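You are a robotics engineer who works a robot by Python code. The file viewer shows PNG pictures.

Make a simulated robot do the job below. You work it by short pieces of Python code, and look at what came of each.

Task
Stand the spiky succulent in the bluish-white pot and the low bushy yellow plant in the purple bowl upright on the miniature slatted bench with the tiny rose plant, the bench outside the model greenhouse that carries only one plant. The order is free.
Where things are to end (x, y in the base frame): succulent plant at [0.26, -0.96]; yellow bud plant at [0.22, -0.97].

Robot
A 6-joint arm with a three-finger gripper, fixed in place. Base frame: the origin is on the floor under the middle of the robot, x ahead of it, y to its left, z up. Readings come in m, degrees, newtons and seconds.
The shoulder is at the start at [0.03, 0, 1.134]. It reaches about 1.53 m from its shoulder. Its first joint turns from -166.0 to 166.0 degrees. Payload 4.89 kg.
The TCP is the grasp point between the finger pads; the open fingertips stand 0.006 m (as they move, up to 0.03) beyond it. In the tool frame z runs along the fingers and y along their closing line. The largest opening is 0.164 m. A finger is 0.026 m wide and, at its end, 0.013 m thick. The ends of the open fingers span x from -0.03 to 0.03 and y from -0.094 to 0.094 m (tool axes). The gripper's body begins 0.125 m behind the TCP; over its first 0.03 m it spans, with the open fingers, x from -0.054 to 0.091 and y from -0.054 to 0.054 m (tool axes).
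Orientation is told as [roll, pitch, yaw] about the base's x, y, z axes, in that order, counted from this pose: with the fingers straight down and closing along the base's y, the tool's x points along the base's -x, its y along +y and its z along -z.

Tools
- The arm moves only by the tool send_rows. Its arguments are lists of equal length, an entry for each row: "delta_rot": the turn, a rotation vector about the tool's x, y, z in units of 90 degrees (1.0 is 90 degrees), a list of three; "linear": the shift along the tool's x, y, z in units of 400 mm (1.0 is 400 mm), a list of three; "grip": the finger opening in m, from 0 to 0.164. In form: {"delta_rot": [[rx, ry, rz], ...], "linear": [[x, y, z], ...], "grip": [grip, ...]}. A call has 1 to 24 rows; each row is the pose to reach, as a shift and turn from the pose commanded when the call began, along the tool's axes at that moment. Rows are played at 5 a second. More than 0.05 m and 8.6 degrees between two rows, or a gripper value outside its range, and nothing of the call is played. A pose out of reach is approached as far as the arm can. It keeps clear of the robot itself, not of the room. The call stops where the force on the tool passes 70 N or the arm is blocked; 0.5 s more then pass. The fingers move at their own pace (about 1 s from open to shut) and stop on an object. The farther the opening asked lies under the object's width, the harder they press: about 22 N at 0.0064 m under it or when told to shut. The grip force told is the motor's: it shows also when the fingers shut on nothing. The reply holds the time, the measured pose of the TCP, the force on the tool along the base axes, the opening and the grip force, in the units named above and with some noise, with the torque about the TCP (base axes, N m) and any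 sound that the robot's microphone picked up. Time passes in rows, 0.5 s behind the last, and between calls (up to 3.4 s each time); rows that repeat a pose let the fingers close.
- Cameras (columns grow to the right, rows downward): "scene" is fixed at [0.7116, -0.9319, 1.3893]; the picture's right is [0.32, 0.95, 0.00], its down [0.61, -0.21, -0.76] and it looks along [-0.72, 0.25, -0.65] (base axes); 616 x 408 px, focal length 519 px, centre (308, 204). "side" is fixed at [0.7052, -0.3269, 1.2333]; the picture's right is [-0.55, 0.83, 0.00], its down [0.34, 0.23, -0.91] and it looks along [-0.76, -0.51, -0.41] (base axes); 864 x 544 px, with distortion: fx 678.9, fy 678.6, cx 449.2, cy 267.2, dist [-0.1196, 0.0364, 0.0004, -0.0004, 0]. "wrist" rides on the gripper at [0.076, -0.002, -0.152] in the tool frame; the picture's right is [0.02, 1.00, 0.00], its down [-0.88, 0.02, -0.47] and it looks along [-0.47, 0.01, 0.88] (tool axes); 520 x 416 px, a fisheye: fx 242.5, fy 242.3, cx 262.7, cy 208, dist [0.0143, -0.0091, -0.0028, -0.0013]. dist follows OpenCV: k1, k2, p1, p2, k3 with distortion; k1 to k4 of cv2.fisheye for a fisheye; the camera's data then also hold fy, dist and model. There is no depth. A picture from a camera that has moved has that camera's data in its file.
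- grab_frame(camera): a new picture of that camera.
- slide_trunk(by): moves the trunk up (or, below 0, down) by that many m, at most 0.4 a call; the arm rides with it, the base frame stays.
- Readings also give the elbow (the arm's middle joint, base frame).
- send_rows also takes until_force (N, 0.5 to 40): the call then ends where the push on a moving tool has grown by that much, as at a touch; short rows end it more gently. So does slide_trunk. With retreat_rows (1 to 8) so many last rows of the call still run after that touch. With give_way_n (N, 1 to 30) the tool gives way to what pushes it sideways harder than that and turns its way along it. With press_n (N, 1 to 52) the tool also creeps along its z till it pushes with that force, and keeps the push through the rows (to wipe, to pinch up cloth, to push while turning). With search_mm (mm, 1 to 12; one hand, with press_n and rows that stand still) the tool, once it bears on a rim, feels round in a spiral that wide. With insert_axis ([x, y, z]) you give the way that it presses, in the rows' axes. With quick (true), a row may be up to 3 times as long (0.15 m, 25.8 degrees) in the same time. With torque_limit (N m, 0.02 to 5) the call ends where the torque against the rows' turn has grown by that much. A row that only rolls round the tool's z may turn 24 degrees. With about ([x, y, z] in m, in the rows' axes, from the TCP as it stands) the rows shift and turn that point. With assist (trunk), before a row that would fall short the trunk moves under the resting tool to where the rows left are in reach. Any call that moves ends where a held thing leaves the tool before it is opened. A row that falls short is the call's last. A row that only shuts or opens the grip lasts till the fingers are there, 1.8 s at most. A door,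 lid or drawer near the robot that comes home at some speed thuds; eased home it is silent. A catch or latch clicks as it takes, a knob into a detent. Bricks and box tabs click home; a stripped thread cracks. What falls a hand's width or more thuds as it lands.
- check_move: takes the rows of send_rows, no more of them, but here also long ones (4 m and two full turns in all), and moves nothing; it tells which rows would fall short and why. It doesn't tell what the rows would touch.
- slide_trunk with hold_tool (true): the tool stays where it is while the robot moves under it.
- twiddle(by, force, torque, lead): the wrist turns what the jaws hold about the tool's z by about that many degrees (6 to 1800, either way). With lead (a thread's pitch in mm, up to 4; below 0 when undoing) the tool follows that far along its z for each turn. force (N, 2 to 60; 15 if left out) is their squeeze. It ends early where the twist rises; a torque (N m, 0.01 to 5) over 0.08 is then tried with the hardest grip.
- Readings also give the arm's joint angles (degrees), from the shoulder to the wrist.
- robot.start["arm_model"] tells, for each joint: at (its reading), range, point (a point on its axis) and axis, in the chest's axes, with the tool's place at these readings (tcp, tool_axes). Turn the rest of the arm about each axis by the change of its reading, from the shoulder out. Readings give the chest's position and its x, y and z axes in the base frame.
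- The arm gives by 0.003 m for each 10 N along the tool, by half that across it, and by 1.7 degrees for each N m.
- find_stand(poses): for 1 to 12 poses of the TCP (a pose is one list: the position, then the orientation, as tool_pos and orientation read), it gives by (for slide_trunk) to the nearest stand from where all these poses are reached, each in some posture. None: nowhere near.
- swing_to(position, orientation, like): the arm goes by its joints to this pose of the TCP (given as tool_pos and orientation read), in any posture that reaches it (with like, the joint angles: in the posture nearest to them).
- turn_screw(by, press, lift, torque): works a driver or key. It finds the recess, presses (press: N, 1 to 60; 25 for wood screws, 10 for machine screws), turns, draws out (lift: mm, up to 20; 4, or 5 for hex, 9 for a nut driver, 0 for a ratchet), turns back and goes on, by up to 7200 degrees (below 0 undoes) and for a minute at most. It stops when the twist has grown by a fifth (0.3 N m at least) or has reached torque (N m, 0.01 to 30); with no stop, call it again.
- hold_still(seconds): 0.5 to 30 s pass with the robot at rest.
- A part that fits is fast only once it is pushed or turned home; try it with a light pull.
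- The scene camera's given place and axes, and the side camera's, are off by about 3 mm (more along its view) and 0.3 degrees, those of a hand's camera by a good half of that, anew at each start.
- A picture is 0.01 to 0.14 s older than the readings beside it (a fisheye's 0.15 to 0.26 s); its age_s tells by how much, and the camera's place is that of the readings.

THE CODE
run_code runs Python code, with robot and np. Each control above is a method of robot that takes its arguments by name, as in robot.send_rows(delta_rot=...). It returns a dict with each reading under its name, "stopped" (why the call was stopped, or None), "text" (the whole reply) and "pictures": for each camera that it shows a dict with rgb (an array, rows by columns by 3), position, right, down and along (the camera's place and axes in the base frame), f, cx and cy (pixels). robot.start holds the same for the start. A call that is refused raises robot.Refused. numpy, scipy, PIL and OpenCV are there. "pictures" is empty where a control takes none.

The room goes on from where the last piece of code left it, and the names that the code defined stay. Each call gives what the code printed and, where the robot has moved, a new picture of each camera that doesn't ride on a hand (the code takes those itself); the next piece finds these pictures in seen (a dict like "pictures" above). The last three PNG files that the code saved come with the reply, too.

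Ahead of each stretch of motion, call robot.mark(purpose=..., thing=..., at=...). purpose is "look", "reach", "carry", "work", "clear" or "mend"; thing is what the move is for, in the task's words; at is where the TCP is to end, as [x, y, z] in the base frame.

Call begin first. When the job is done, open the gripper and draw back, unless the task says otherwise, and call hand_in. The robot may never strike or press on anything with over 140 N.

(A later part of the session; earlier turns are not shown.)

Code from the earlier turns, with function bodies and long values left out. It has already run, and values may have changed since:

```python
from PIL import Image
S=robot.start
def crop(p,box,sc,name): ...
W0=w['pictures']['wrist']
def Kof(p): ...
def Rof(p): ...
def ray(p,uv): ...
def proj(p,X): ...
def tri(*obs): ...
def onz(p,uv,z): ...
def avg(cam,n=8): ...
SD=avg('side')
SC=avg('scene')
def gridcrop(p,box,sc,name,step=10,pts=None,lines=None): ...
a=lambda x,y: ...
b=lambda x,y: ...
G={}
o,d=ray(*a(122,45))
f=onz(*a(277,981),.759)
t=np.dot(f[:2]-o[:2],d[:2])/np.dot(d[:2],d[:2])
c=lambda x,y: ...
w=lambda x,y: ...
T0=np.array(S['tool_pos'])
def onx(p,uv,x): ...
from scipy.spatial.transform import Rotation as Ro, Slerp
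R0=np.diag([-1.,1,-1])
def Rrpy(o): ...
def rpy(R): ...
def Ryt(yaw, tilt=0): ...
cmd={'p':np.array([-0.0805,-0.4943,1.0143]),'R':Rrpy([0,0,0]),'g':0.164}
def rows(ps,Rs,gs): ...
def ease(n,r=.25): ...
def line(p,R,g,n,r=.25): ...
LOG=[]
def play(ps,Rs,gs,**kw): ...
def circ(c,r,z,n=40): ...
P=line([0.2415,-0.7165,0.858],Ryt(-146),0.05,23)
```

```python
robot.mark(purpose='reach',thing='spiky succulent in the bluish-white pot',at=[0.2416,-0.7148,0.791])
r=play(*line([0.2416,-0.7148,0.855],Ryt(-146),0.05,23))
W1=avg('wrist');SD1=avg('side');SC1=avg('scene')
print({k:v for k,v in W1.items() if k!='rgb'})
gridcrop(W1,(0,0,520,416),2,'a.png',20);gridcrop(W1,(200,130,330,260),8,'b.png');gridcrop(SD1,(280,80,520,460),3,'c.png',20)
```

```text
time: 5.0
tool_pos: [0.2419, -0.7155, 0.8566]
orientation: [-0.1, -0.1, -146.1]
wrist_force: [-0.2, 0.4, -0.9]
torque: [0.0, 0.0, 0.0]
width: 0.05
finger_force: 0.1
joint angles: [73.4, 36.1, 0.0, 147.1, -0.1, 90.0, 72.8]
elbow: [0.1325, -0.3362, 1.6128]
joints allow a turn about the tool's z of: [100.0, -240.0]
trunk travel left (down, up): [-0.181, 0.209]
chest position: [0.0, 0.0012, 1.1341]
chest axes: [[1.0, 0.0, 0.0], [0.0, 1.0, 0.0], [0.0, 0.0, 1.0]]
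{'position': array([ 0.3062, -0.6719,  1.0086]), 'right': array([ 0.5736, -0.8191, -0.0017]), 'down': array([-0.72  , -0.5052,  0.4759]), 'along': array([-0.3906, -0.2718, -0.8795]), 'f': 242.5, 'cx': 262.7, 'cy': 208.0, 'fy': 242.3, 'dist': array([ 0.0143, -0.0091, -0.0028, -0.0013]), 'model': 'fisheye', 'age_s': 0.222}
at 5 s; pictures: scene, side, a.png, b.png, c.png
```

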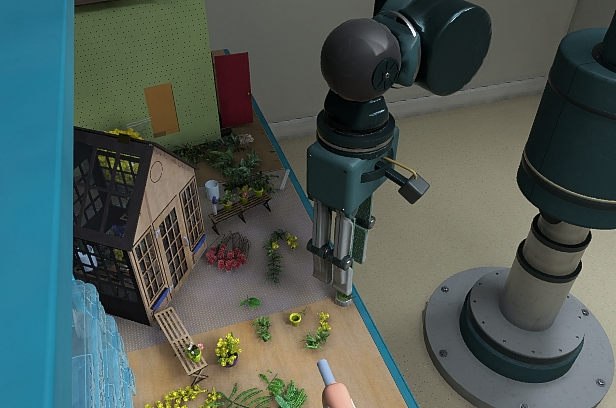

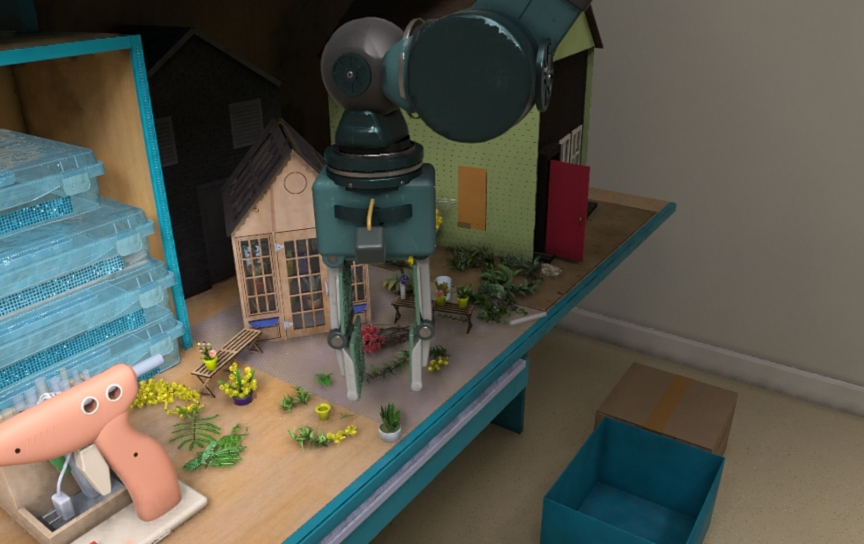

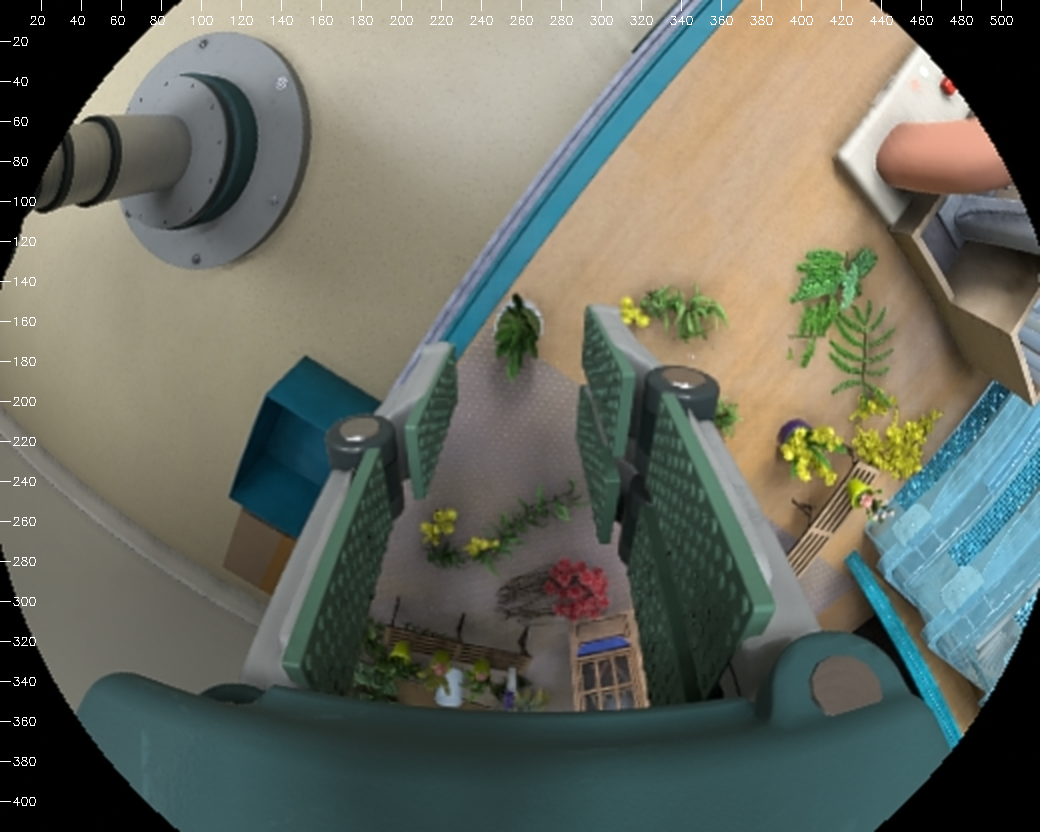

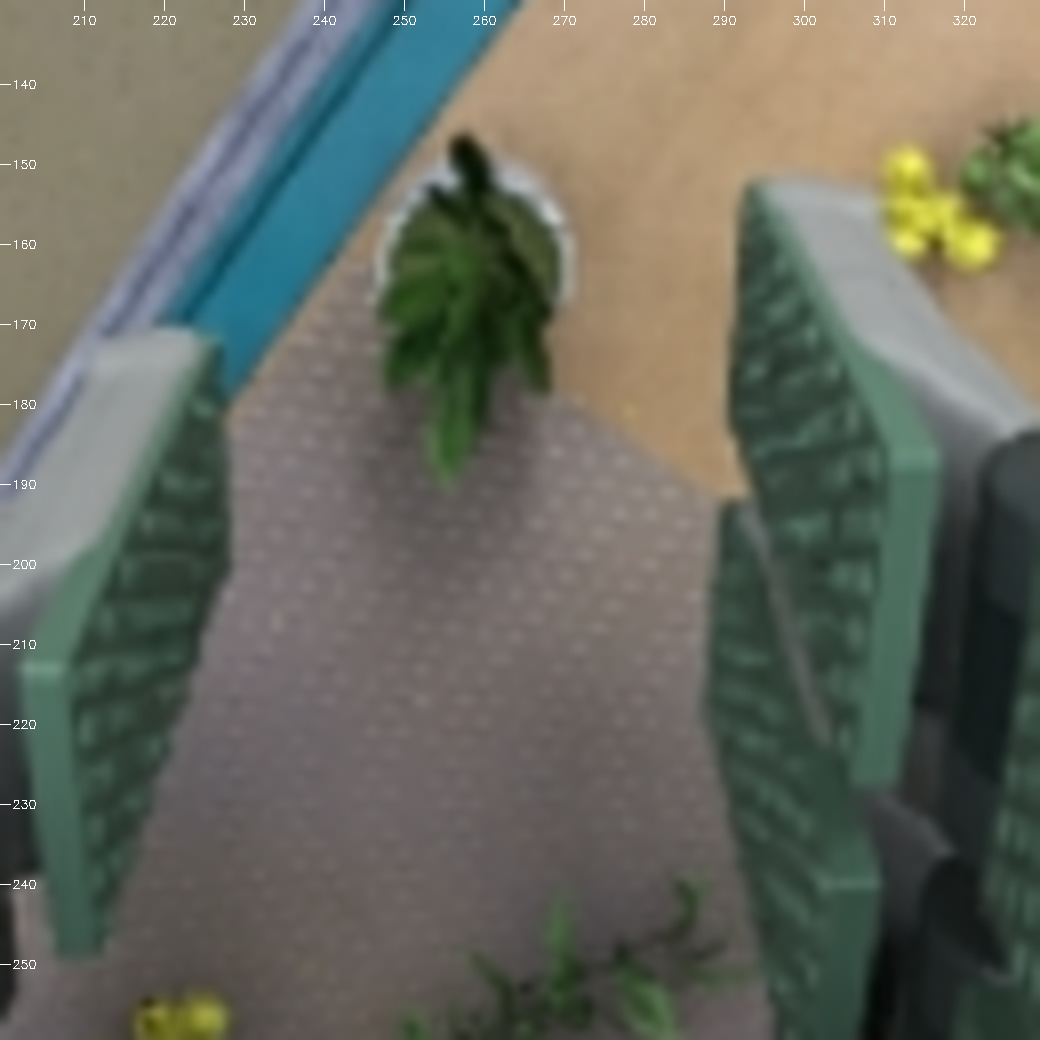

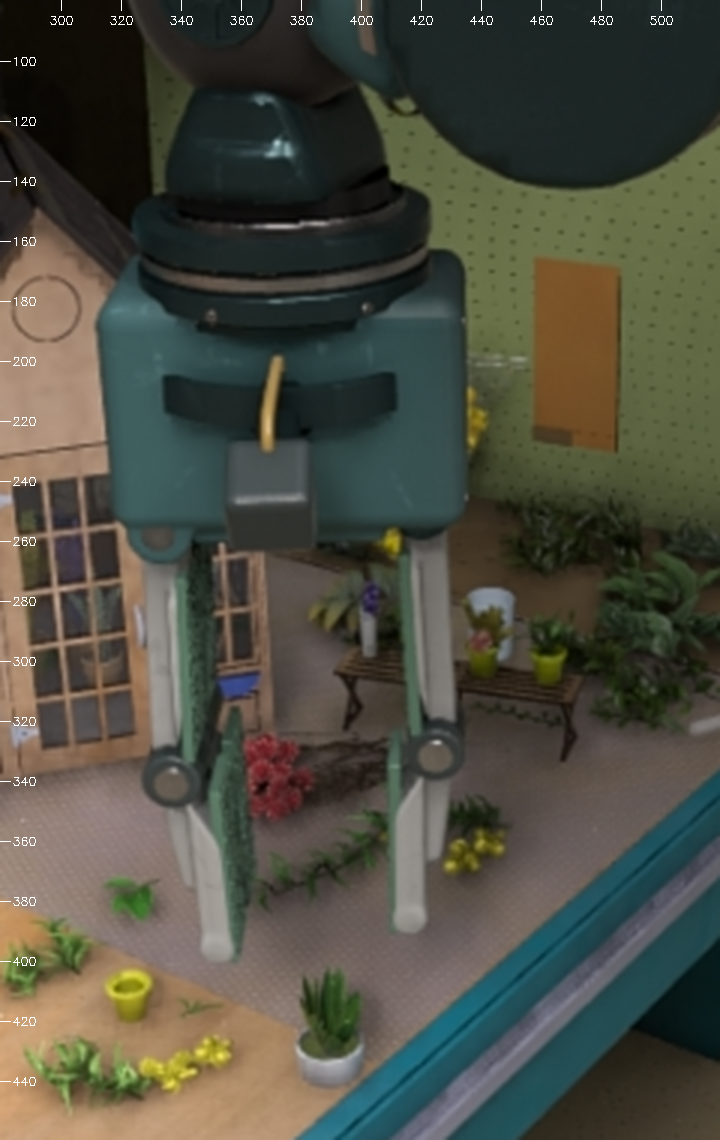

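```python
T1=np.array(r['tool_pos']);R1=Rrpy(r['orientation'])
print('succ rim',tri((SD,(389.5,427.3)),(SC,(343.3,295.0)),(W1,(258.7,162.6))), onz(W1,(258.7,162.6),.772))
c=lambda x,y:(SD1,(280+x/3-.5,80+y/3-.5))
for n,pa,pb in [('dbl tip',(236,961),(292.7,152.3)),('single tip',(389,936),(227,171.5)),('dbl pad top',(222,762),(310.5,186)),('single pad top',(388,737),(208,212.5))]:
    X,e=tri(c(*pa),(W1,pb));print(n,X,R1.T@(X-T1),e)
gridcrop(W1,(375,195,465,300),10,'a.png');gridcrop(SC1,(290,110,440,320),5,'b.png');gridcrop(SD1,(320,310,440,450),8,'c.png')
```

```text
succ rim (array([ 0.2416, -0.7136,  0.7717]), [np.float64(1.1), np.float64(1.2), np.float64(2.0)]) [ 0.2418 -0.7115  0.772 ]
dbl tip [ 0.2803 -0.7196  0.8293] [0.0296 0.0249 0.0272] [np.float64(1.7), np.float64(1.7)]
single tip [ 0.2383 -0.6865  0.829 ] [ 0.0132 -0.026   0.0276] [np.float64(1.5), np.float64(1.5)]
dbl pad top [ 0.2849 -0.7149  0.9104] [ 0.0359  0.0235 -0.0539] [np.float64(1.9), np.float64(1.9)]
single pad top [ 0.2454 -0.6818  0.9114] [ 0.0216 -0.0261 -0.0548] [np.float64(1.0), np.float64(1.0)]
at 5 s; pictures: a.png, b.png, c.png
```

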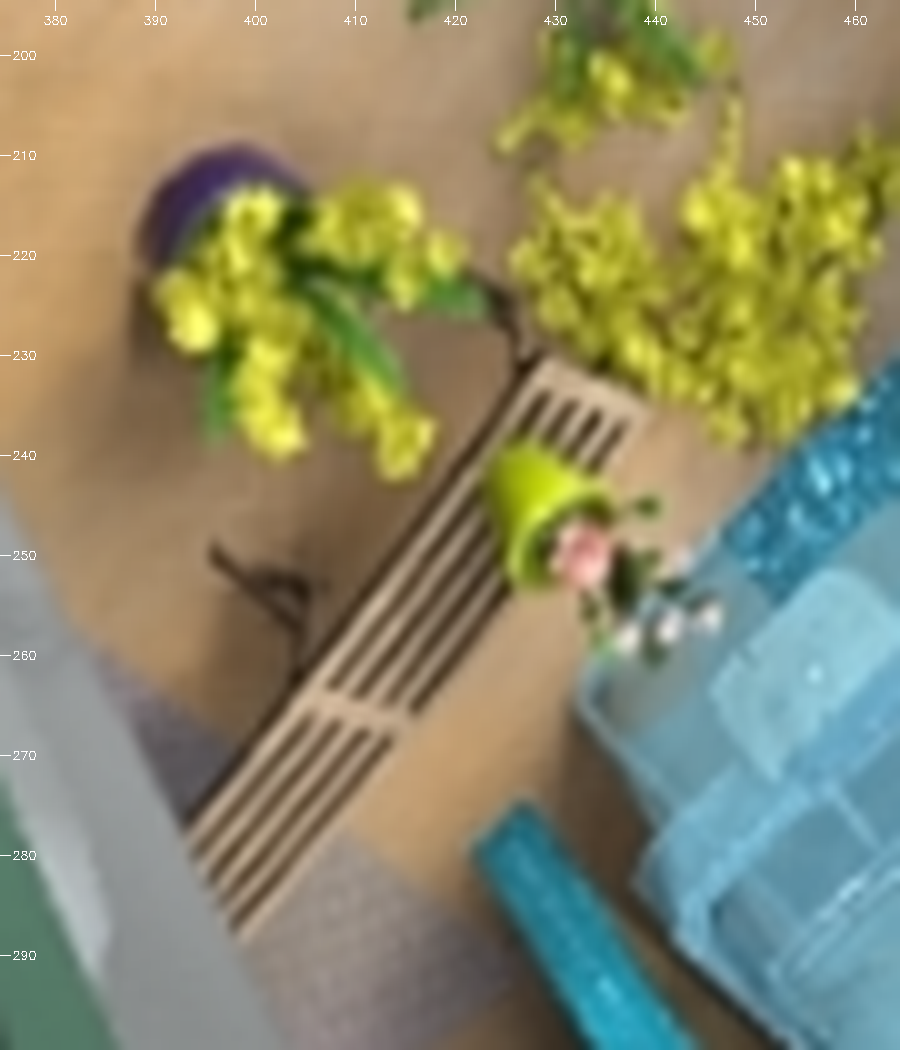

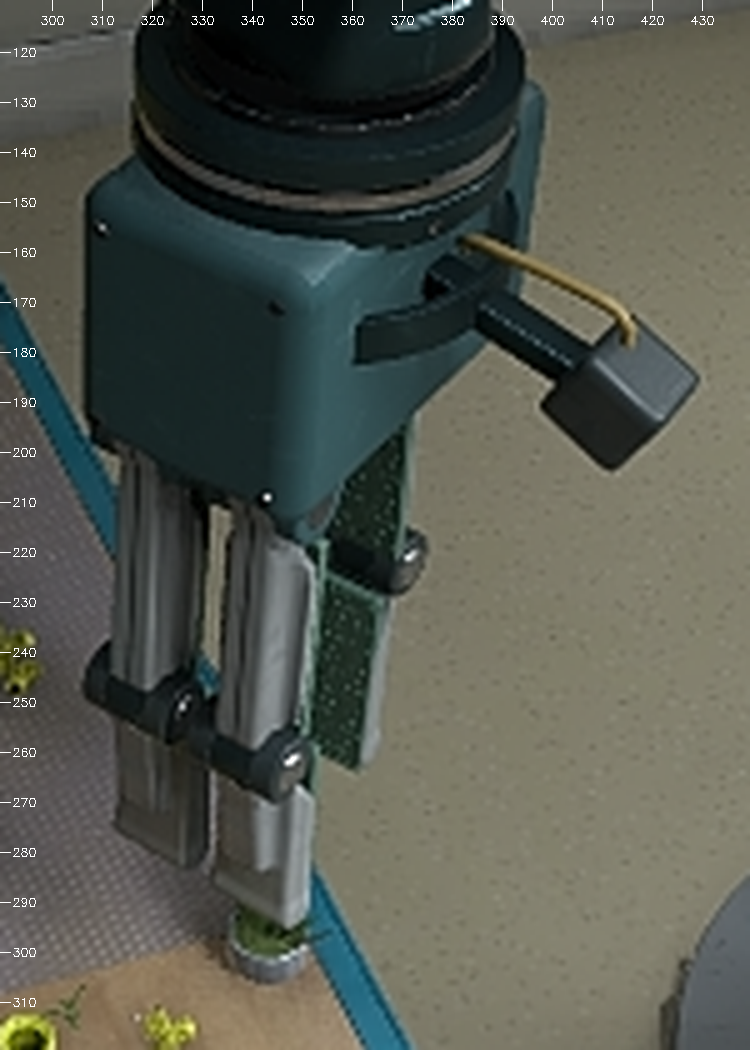

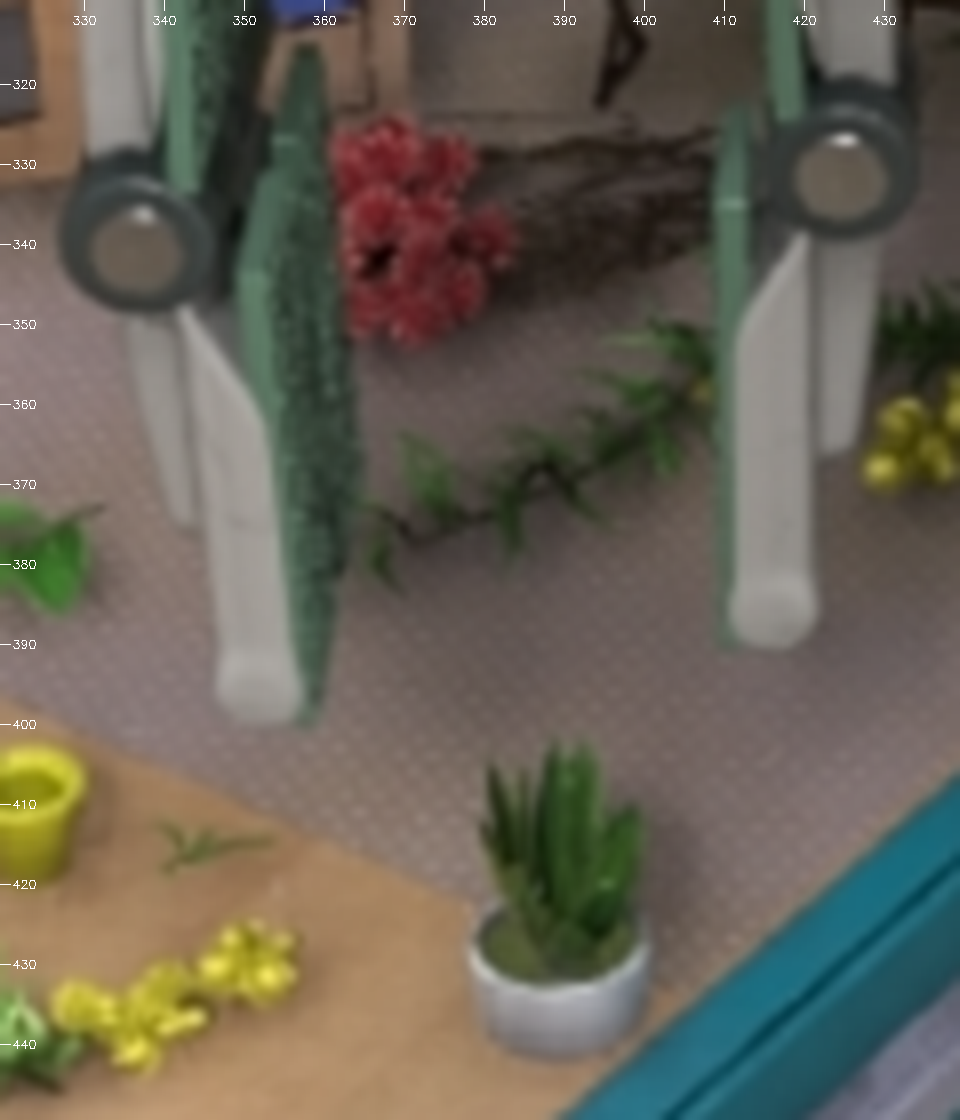

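```python
from scipy.optimize import least_squares
def kind(p): return {'fisheye':2,'radial':0}.get(p.get('model'),1)
CAL=np.zeros((3,6))
def fix(p,cal=None):
    c=(CAL if cal is None else cal)[kind(p)];R=Rof(p);q=dict(p)
    q['position']=np.array(p['position'])+R.T@c[:3];Rn=Ro.from_rotvec(c[3:]).as_matrix()@R
    q['right'],q['down'],q['along']=Rn;return q
def px(p,x0,y0,s): return lambda x,y:(p,(x0+x/s-.5,y0+y/s-.5))
sd=px(SD,180,315,10);sc=px(SC,145,295,10);w1=px(W1,375,195,10);w1f=px(W1,0,0,2);w1z=px(W1,200,130,8);sd1=px(SD1,320,310,8);sc1=px(SC1,290,110,5)
sa=px(SD,100,20,3);sb=px(SC,50,110,4);w0=px(W0,0,0,2);s0=px(SD,590,0,4);s5=px(SD,170,300,5);c5=px(SC,130,260,5)
F={'b_near_m':[sd(108,579),sc(432,800),w1(650,410)],'b_near_p':[sd(299,617),sc(630,694),w1(541,356)],
 'b_far_p':[sd(820,164),sc(270,117)],'b_far_m':[sd(645,133),sc(91,193)],
 'b_mid':[sd(480,360),sc(352,437),w1(357,710)],
 'rose':[sd(327,382),sc(555,513),w1(582,555)],
 'succ':[(SD,(389.5,427.3)),(SC,(343.3,295.0)),(W1,(258.7,162.6))],
 'apex':[sa(577,390),sb(414,143)],'circle':[sa(586,488),sb(426,247)],'hu':[sa(537,681),sb(429,493)],'hl':[sa(563,914),sb(484,714)],
 'eave':[sa(388,650),sb(322,566)],'eavefar':[sa(808,596),sb(597,236)],
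 'ypot':[s5(765,538),c5(826,287)],'bud1':[sd(188,291),sc(476,574),w1(707,617)],
 'foot':[sd(349,826),sc(634,816)],
}
# points that ride on the hand: (tcp,R,[x,y], z key)
H=[(T1,R1,(.03,.025),0,[sd1(316,724),w1z(746,183),sc1(309,925)]),(T1,R1,(.013,-.025),0,[sd1(717,648),w1z(221,336),sc1(359,772)]),
   (T1,R1,(-.03,.025),0,[w1z(701,718)]),(T1,R1,(-.013,-.025),0,[w1z(232,568)]),(T1,R1,(-.004,.025),0,[w1z(722,500)]),(T1,R1,(.004,.025),0,[w1z(729,430)])]
def bundle():
    names=list(F);X0=np.array([tri(*F[n])[0] for n in names])
    def res(v):
        cal=v[:18].reshape(3,6);z=v[18];X=v[19:].reshape(-1,3);o=[]
        for n,x in zip(names,X):
            for p,uv in F[n]: o+=list((proj(fix(p,cal),x)[0]-uv)/(.7 if kind(p)==2 else .5))
        for T,R,xy,dz,ob in H:
            for p,uv in ob: o+=list((proj(fix(p,cal),T+R@np.array([*xy,z+dz]))[0]-uv)/.8)
        sg=np.array([[.002,.002,.004]+[.0035]*3]*2+[[.0012,.0012,.002]+[.002]*3])
        return np.r_[o,(cal/sg).ravel(),(z-.029)/.002]
    s=least_squares(res,np.r_[np.zeros(18),.029,X0.ravel()],loss='soft_l1',x_scale=.001)
    print('rms',np.sqrt(np.mean(s.fun**2)),'tip z',s.x[18]);print(s.x[:18].reshape(3,6))
    X=dict(zip(names,s.x[19:].reshape(-1,3)))
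    for n in names: print(n,X[n])
    return s.x[:18].reshape(3,6),X
CAL,X=bundle()
c=X['succ']
L=[circ(c,.0127,c[2]),circ(c,.0115,.760)]
Image.fromarray(np.hstack([gridcrop(fix(SD),(365,395,415,450),10,None,lines=L),gridcrop(fix(SC),(320,265,370,320),10,None,lines=L),gridcrop(fix(W1),(235,140,285,195),10,None,lines=L)])).save('c.png')
```

```text
rms 0.9488405207372215 tip z 0.028237245479179482
[[-0.0005  0.0009  0.001   0.0005 -0.002  -0.0012]
 [-0.     -0.0009  0.0008  0.0001 -0.0012  0.0008]
 [ 0.0017 -0.0004 -0.0002  0.0002 -0.0013  0.0017]]
b_near_m [ 0.314  -0.9585  0.7919]
b_near_p [ 0.3072 -0.9315  0.7928]
b_far_p [ 0.1957 -0.9635  0.7918]
b_far_m [ 0.2027 -0.9894  0.7922]
b_mid [ 0.2554 -0.9602  0.7925]
rose [ 0.2946 -0.9358  0.8175]
succ [ 0.2423 -0.7132  0.7722]
apex [ 0.1339 -0.9392  1.0257]
circle [ 0.1298 -0.9431  0.9826]
hu [ 0.1531 -0.9601  0.8985]
hl [ 0.1527 -0.9608  0.7831]
eave [ 0.2029 -0.9943  0.9221]
eavefar [ 0.0605 -0.8829  0.9248]
ypot [ 0.2584 -0.7969  0.7747]
bud1 [ 0.304  -0.9463  0.8304]
foot [ 0.3035 -0.9345  0.7597]
at 5 s; pictures: c.png
```

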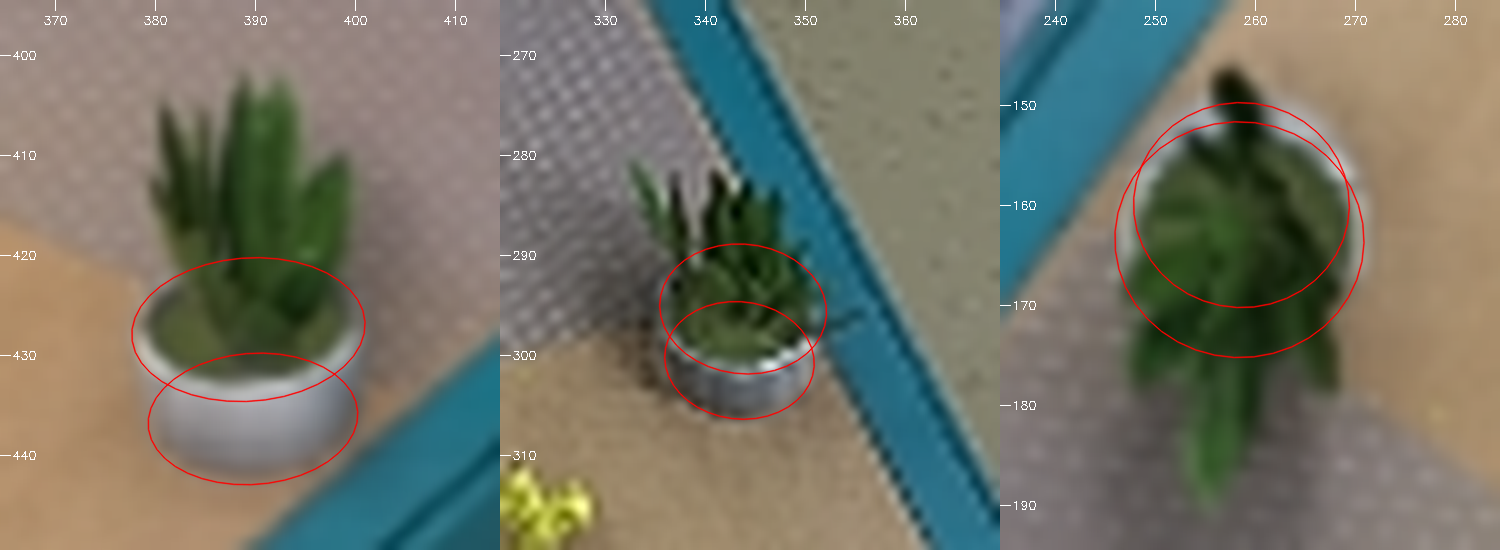

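```python
cmd['p']=np.array([0.2418,-0.7153,0.8563])
r=play(*line([0.2425,-0.7132,0.793],Ryt(-146),0.042,10),until_force=6)
if r['stopped'] is None:
    W2=avg('wrist',3)
    r=play([cmd['p']]*6,[cmd['R']]*6,[.034,.028,.021,.021,.021,.021])
W3=avg('wrist');SD3=avg('side');SC3=avg('scene');T3=np.array(r['tool_pos']);R3=Rrpy(r['orientation'])
Image.fromarray(np.hstack([gridcrop(W2,(210,135,310,255),6,None),gridcrop(W3,(210,135,310,255),6,None)])).save('a.png');gridcrop(SD3,(340,360,440,460),8,'b.png');gridcrop(W3,(0,0,520,416),2,'c.png',20)
```

```text
time: 8.2
tool_pos: [0.2425, -0.7142, 0.791]
orientation: [0.0, -0.1, -146.1]
wrist_force: [0.4, -1.1, 0.4]
torque: [0.0, -0.02, 0.01]
width: 0.0419
finger_force: 0.0
joint angles: [73.4, 41.8, 0.0, 152.8, -0.1, 90.0, 72.8]
elbow: [0.1446, -0.378, 1.5746]
joints allow a turn about the tool's z of: [100.0, -240.0]
trunk travel left (down, up): [-0.181, 0.209]
chest position: [0.0, 0.0011, 1.1341]
chest axes: [[1.0, 0.0, 0.0], [0.0, 1.0, 0.0001], [0.0, -0.0001, 1.0]]
time: 9.7
tool_pos: [0.2425, -0.7142, 0.791]
orientation: [0.0, -0.1, -146.1]
wrist_force: [1.0, -0.4, 0.1]
mean force: [-0.22, -0.15, -0.26]
torque: [0.01, 0.0, 0.02]
width: 0.0234
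finger_force: 6.3
joint angles: [73.4, 41.8, 0.0, 152.8, -0.1, 90.0, 72.8]
elbow: [0.142, -0.3784, 1.5753]
joints allow a turn about the tool's z of: [100.0, -240.0]
trunk travel left (down, up): [-0.181, 0.209]
chest position: [0.0, 0.0012, 1.1341]
chest axes: [[1.0, 0.0, 0.0], [0.0, 1.0, 0.0], [0.0, 0.0, 1.0]]
at 10 s; pictures: scene, side, a.png, b.png, c.png
```

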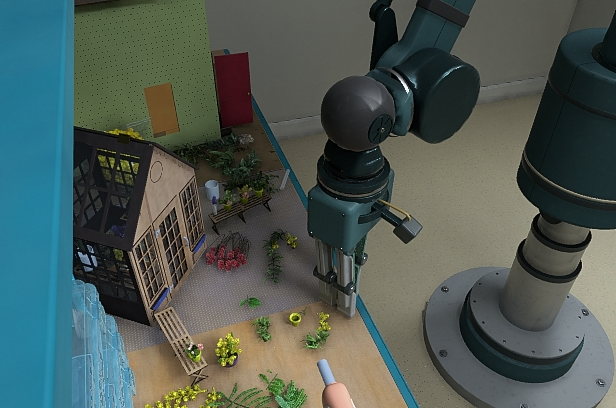

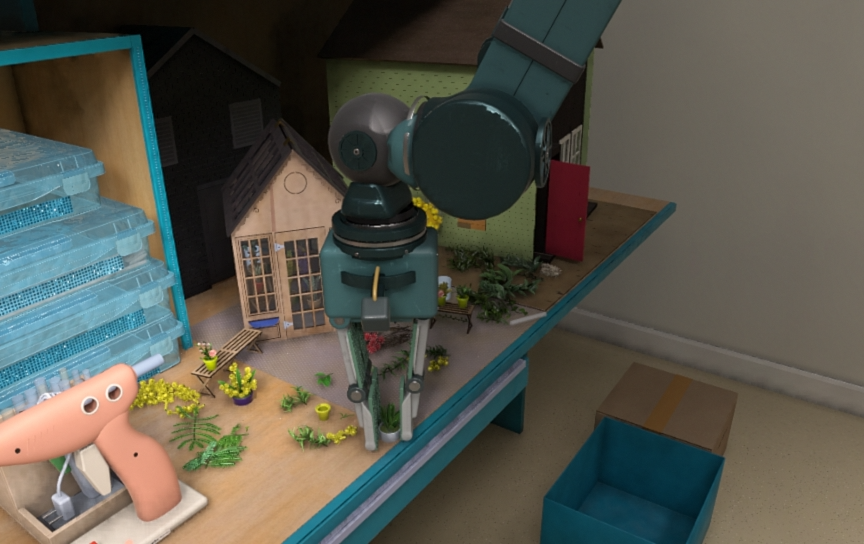

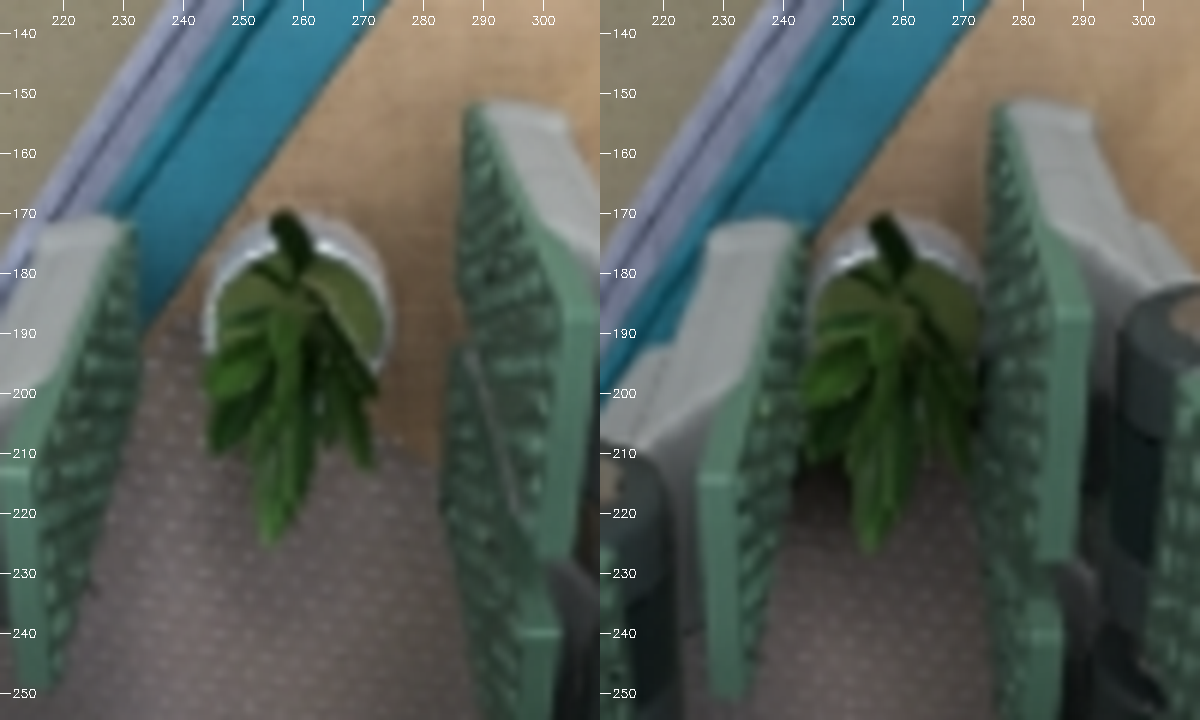

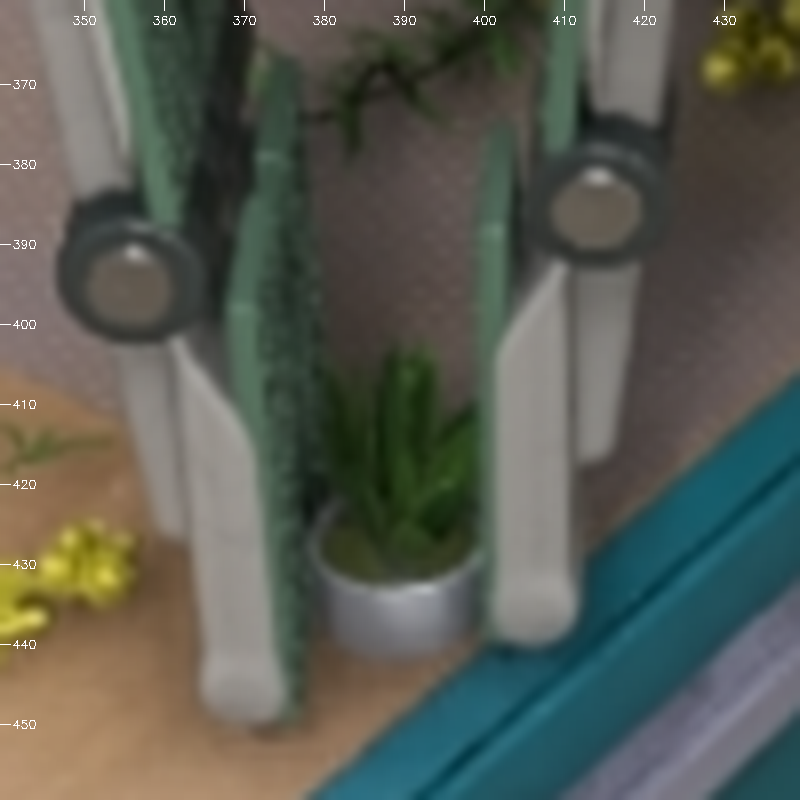

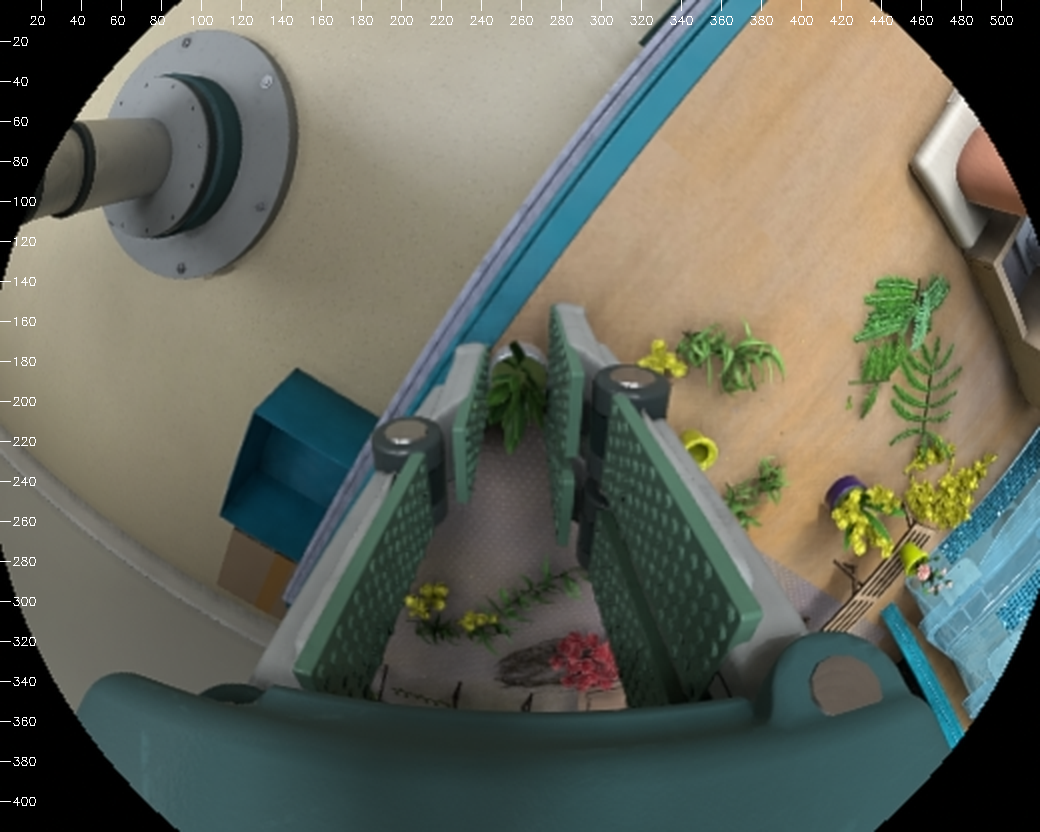

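```python
def ln(a,b,n=20): return np.linspace(a,b,n)
fSD,fSC,fW1,fW3=fix(SD),fix(SC),fix(W1),fix(W3)
print('shelf foot',tri((fSD,(191.8,346.5)),(fW1,(421.8,279.3))))
print('box foot',onz(fW1,(432,263.5),.76),onz(fSD,(180,360),.76), onz(fW1,(464,231),.76))
def ony(p,uv,y):
    o,d=ray(p,uv);return o+d*(y-o[1])/d[1]
L=[]
for z in (.82,.89,.96,1.03): L.append(ln([.27,-1.03,z],[.5,-1.03,z]))
L.append(ln([.27,-1.03,.76],[.27,-1.03,1.05]))
gridcrop(fSD,(0,110,220,400),4,'a.png',20,lines=L);gridcrop(fSC,(50,250,170,408),6,'b.png',lines=L);gridcrop(fW1,(410,180,520,380),6,'c.png',lines=L)
```

```text
shelf foot (array([ 0.2409, -1.061 ,  0.7578]), [np.float64(0.5), np.float64(0.5)])
box foot [ 0.2741 -1.0429  0.76  ] [ 0.2748 -1.0407  0.76  ] [ 0.3523 -1.0446  0.76  ]
at 10 s; pictures: a.png, b.png, c.png
```

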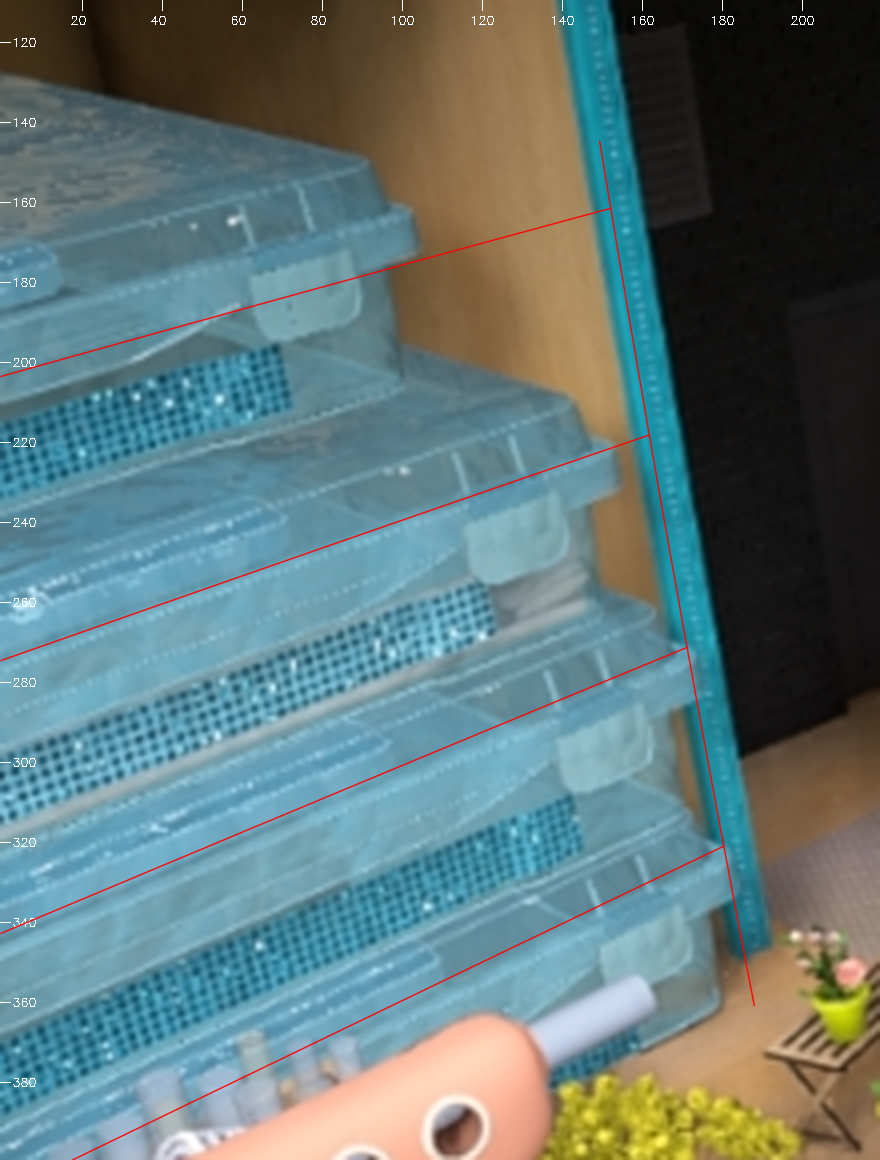

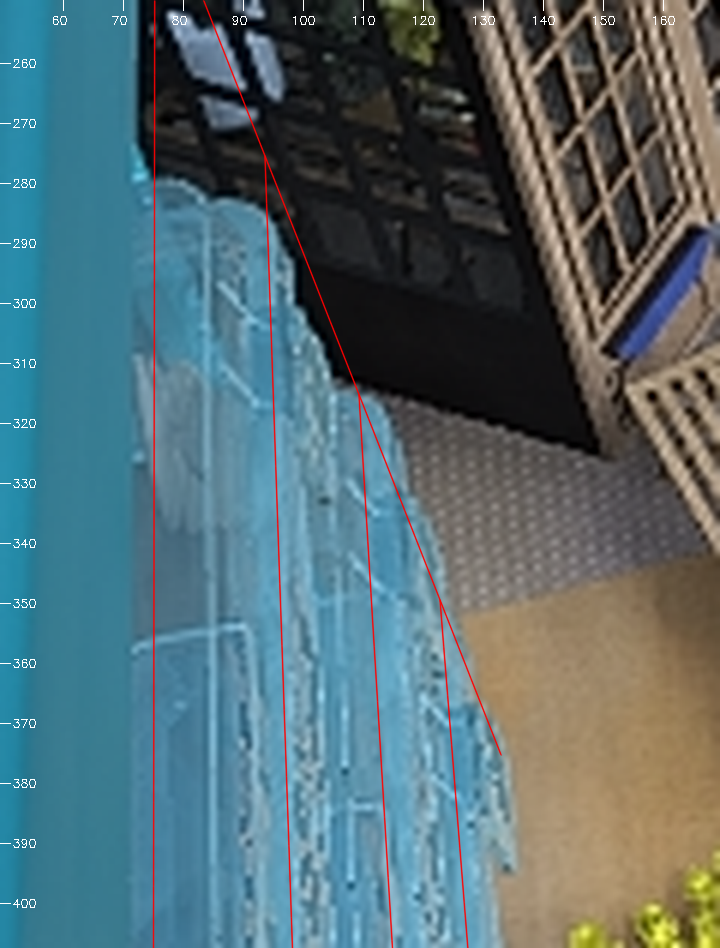

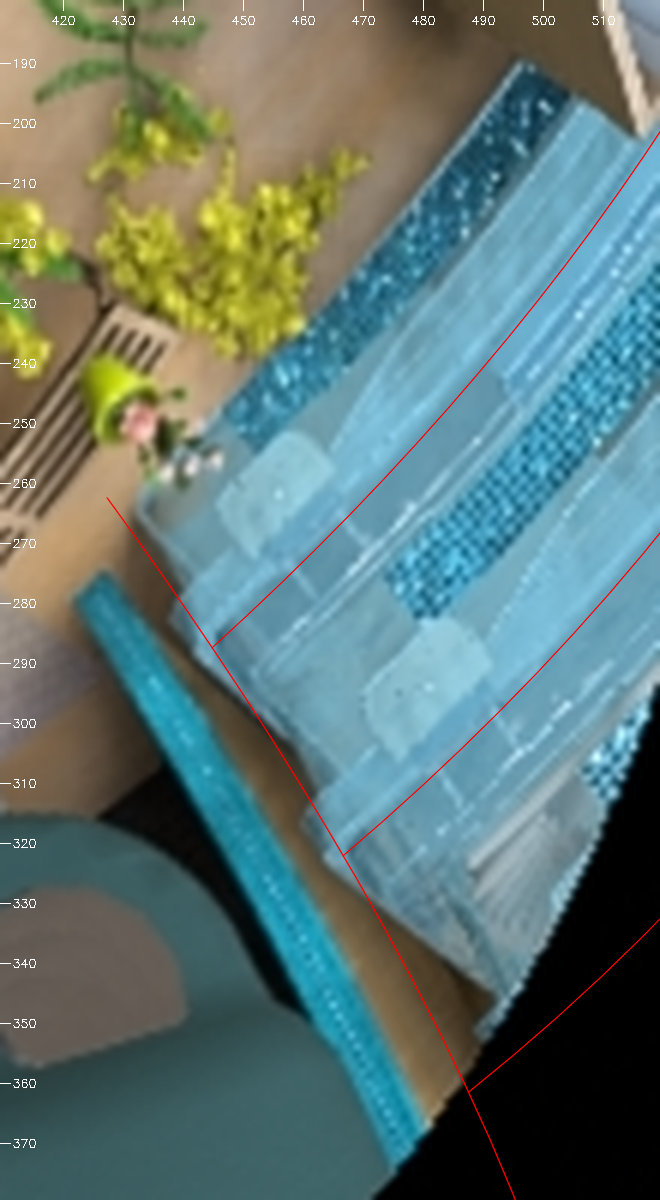

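```python
def bez(ctrl,R,g,n,r=.3,rot=(0,1),gr=None):
    from scipy.special import comb
    C=np.array([cmd['p']]+[np.array(c) for c in ctrl]);m=len(C)-1;t=np.linspace(0,1,500)
    B=sum(comb(m,i)*np.outer(t**i*(1-t)**(m-i),C[i]) for i in range(m+1))
    a=np.r_[0,np.cumsum(np.linalg.norm(np.diff(B,axis=0),axis=1))];a/=a[-1];s=ease(n,r)
    ps=[np.array([np.interp(k,a,B[:,j]) for j in range(3)]) for k in s]
    rv=Ro.from_matrix(cmd['R'].T@R).as_rotvec()
    sm=lambda k,w:(lambda q:q*q*(3-2*q))(np.clip((k-w[0])/(w[1]-w[0]),0,1))
    return ps,[cmd['R']@Ro.from_rotvec(rv*sm(k,rot)).as_matrix() for k in s],[g if gr is None else cmd['g']+(g-cmd['g'])*sm(k,gr) for k in s]
U=(X['b_near_m']+X['b_near_p']-X['b_far_m']-X['b_far_p']);U[2]=0;U/=np.linalg.norm(U);V=np.array([-U[1],U[0],0]);BC=(X['b_near_m']+X['b_near_p']+X['b_far_m']+X['b_far_p'])/4
print(BC,np.degrees(np.arctan2(U[1],U[0])))
E=BC+.006*U;E[2]=.86;print(E)
up=np.array([0,0,1.])
P=bez([cmd['p']+.125*up,E+.065*up,E],Ryt(-164),.021,18,rot=(.1,.85))
print(np.array(P[0]))
robot.mark(purpose='carry',thing='spiky succulent in the bluish-white pot',at=[float(E[0]),float(E[1]),0.823])
r=play(*P)
W4=avg('wrist');SD4=avg('side');SC4=avg('scene');T4=np.array(r['tool_pos']);R4=Rrpy(r['orientation'])
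bench=[X[k] for k in('b_near_m','b_near_p','b_far_p','b_far_m','b_near_m')]
L=[ln(bench[i],bench[i+1]) for i in range(4)]+[circ(E,.0115,.792)]
gridcrop(fix(W4),(170,90,320,240),7,'a.png',lines=L);gridcrop(SD4,(170,270,300,415),7,'b.png');gridcrop(W4,(0,0,520,416),2,'c.png',20)
```

```text
[ 0.2549 -0.9607  0.7922] 15.786072382728177
[ 0.2607 -0.9591  0.86  ]
[[ 0.2425 -0.7132  0.7953]
 [ 0.2425 -0.7137  0.8023]
 [ 0.2427 -0.7156  0.8138]
 [ 0.2431 -0.721   0.8291]
 [ 0.2439 -0.7322  0.8468]
 [ 0.2452 -0.7502  0.8643]
 [ 0.2468 -0.7714  0.8776]
 [ 0.2485 -0.7944  0.8875]
 [ 0.2503 -0.8186  0.8944]
 [ 0.2521 -0.8433  0.8987]
 [ 0.254  -0.8683  0.9005]
 [ 0.2558 -0.8933  0.8995]
 [ 0.2577 -0.9181  0.8952]
 [ 0.2591 -0.9376  0.888 ]
 [ 0.2601 -0.9509  0.8787]
 [ 0.2606 -0.9573  0.8691]
 [ 0.2607 -0.959   0.8623]
 [ 0.2607 -0.9591  0.86  ]]
time: 13.7
tool_pos: [0.2598, -0.9592, 0.8588]
orientation: [-0.2, -0.1, -164.2]
wrist_force: [-0.6, -0.7, -0.5]
torque: [0.0, -0.03, 0.0]
width: 0.0234
finger_force: 5.5
joint angles: [76.5, 51.5, 0.0, 129.3, -0.1, 90.2, 87.7]
elbow: [0.137, -0.4511, 1.5036]
joints allow a turn about the tool's z of: [80.0, -260.0]
trunk travel left (down, up): [-0.181, 0.209]
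chest position: [0.0, 0.0011, 1.1341]
chest axes: [[1.0, 0.0, 0.0], [0.0, 1.0, 0.0001], [0.0, -0.0001, 1.0]]
at 14 s; pictures: scene, side, a.png, b.png, c.png
```

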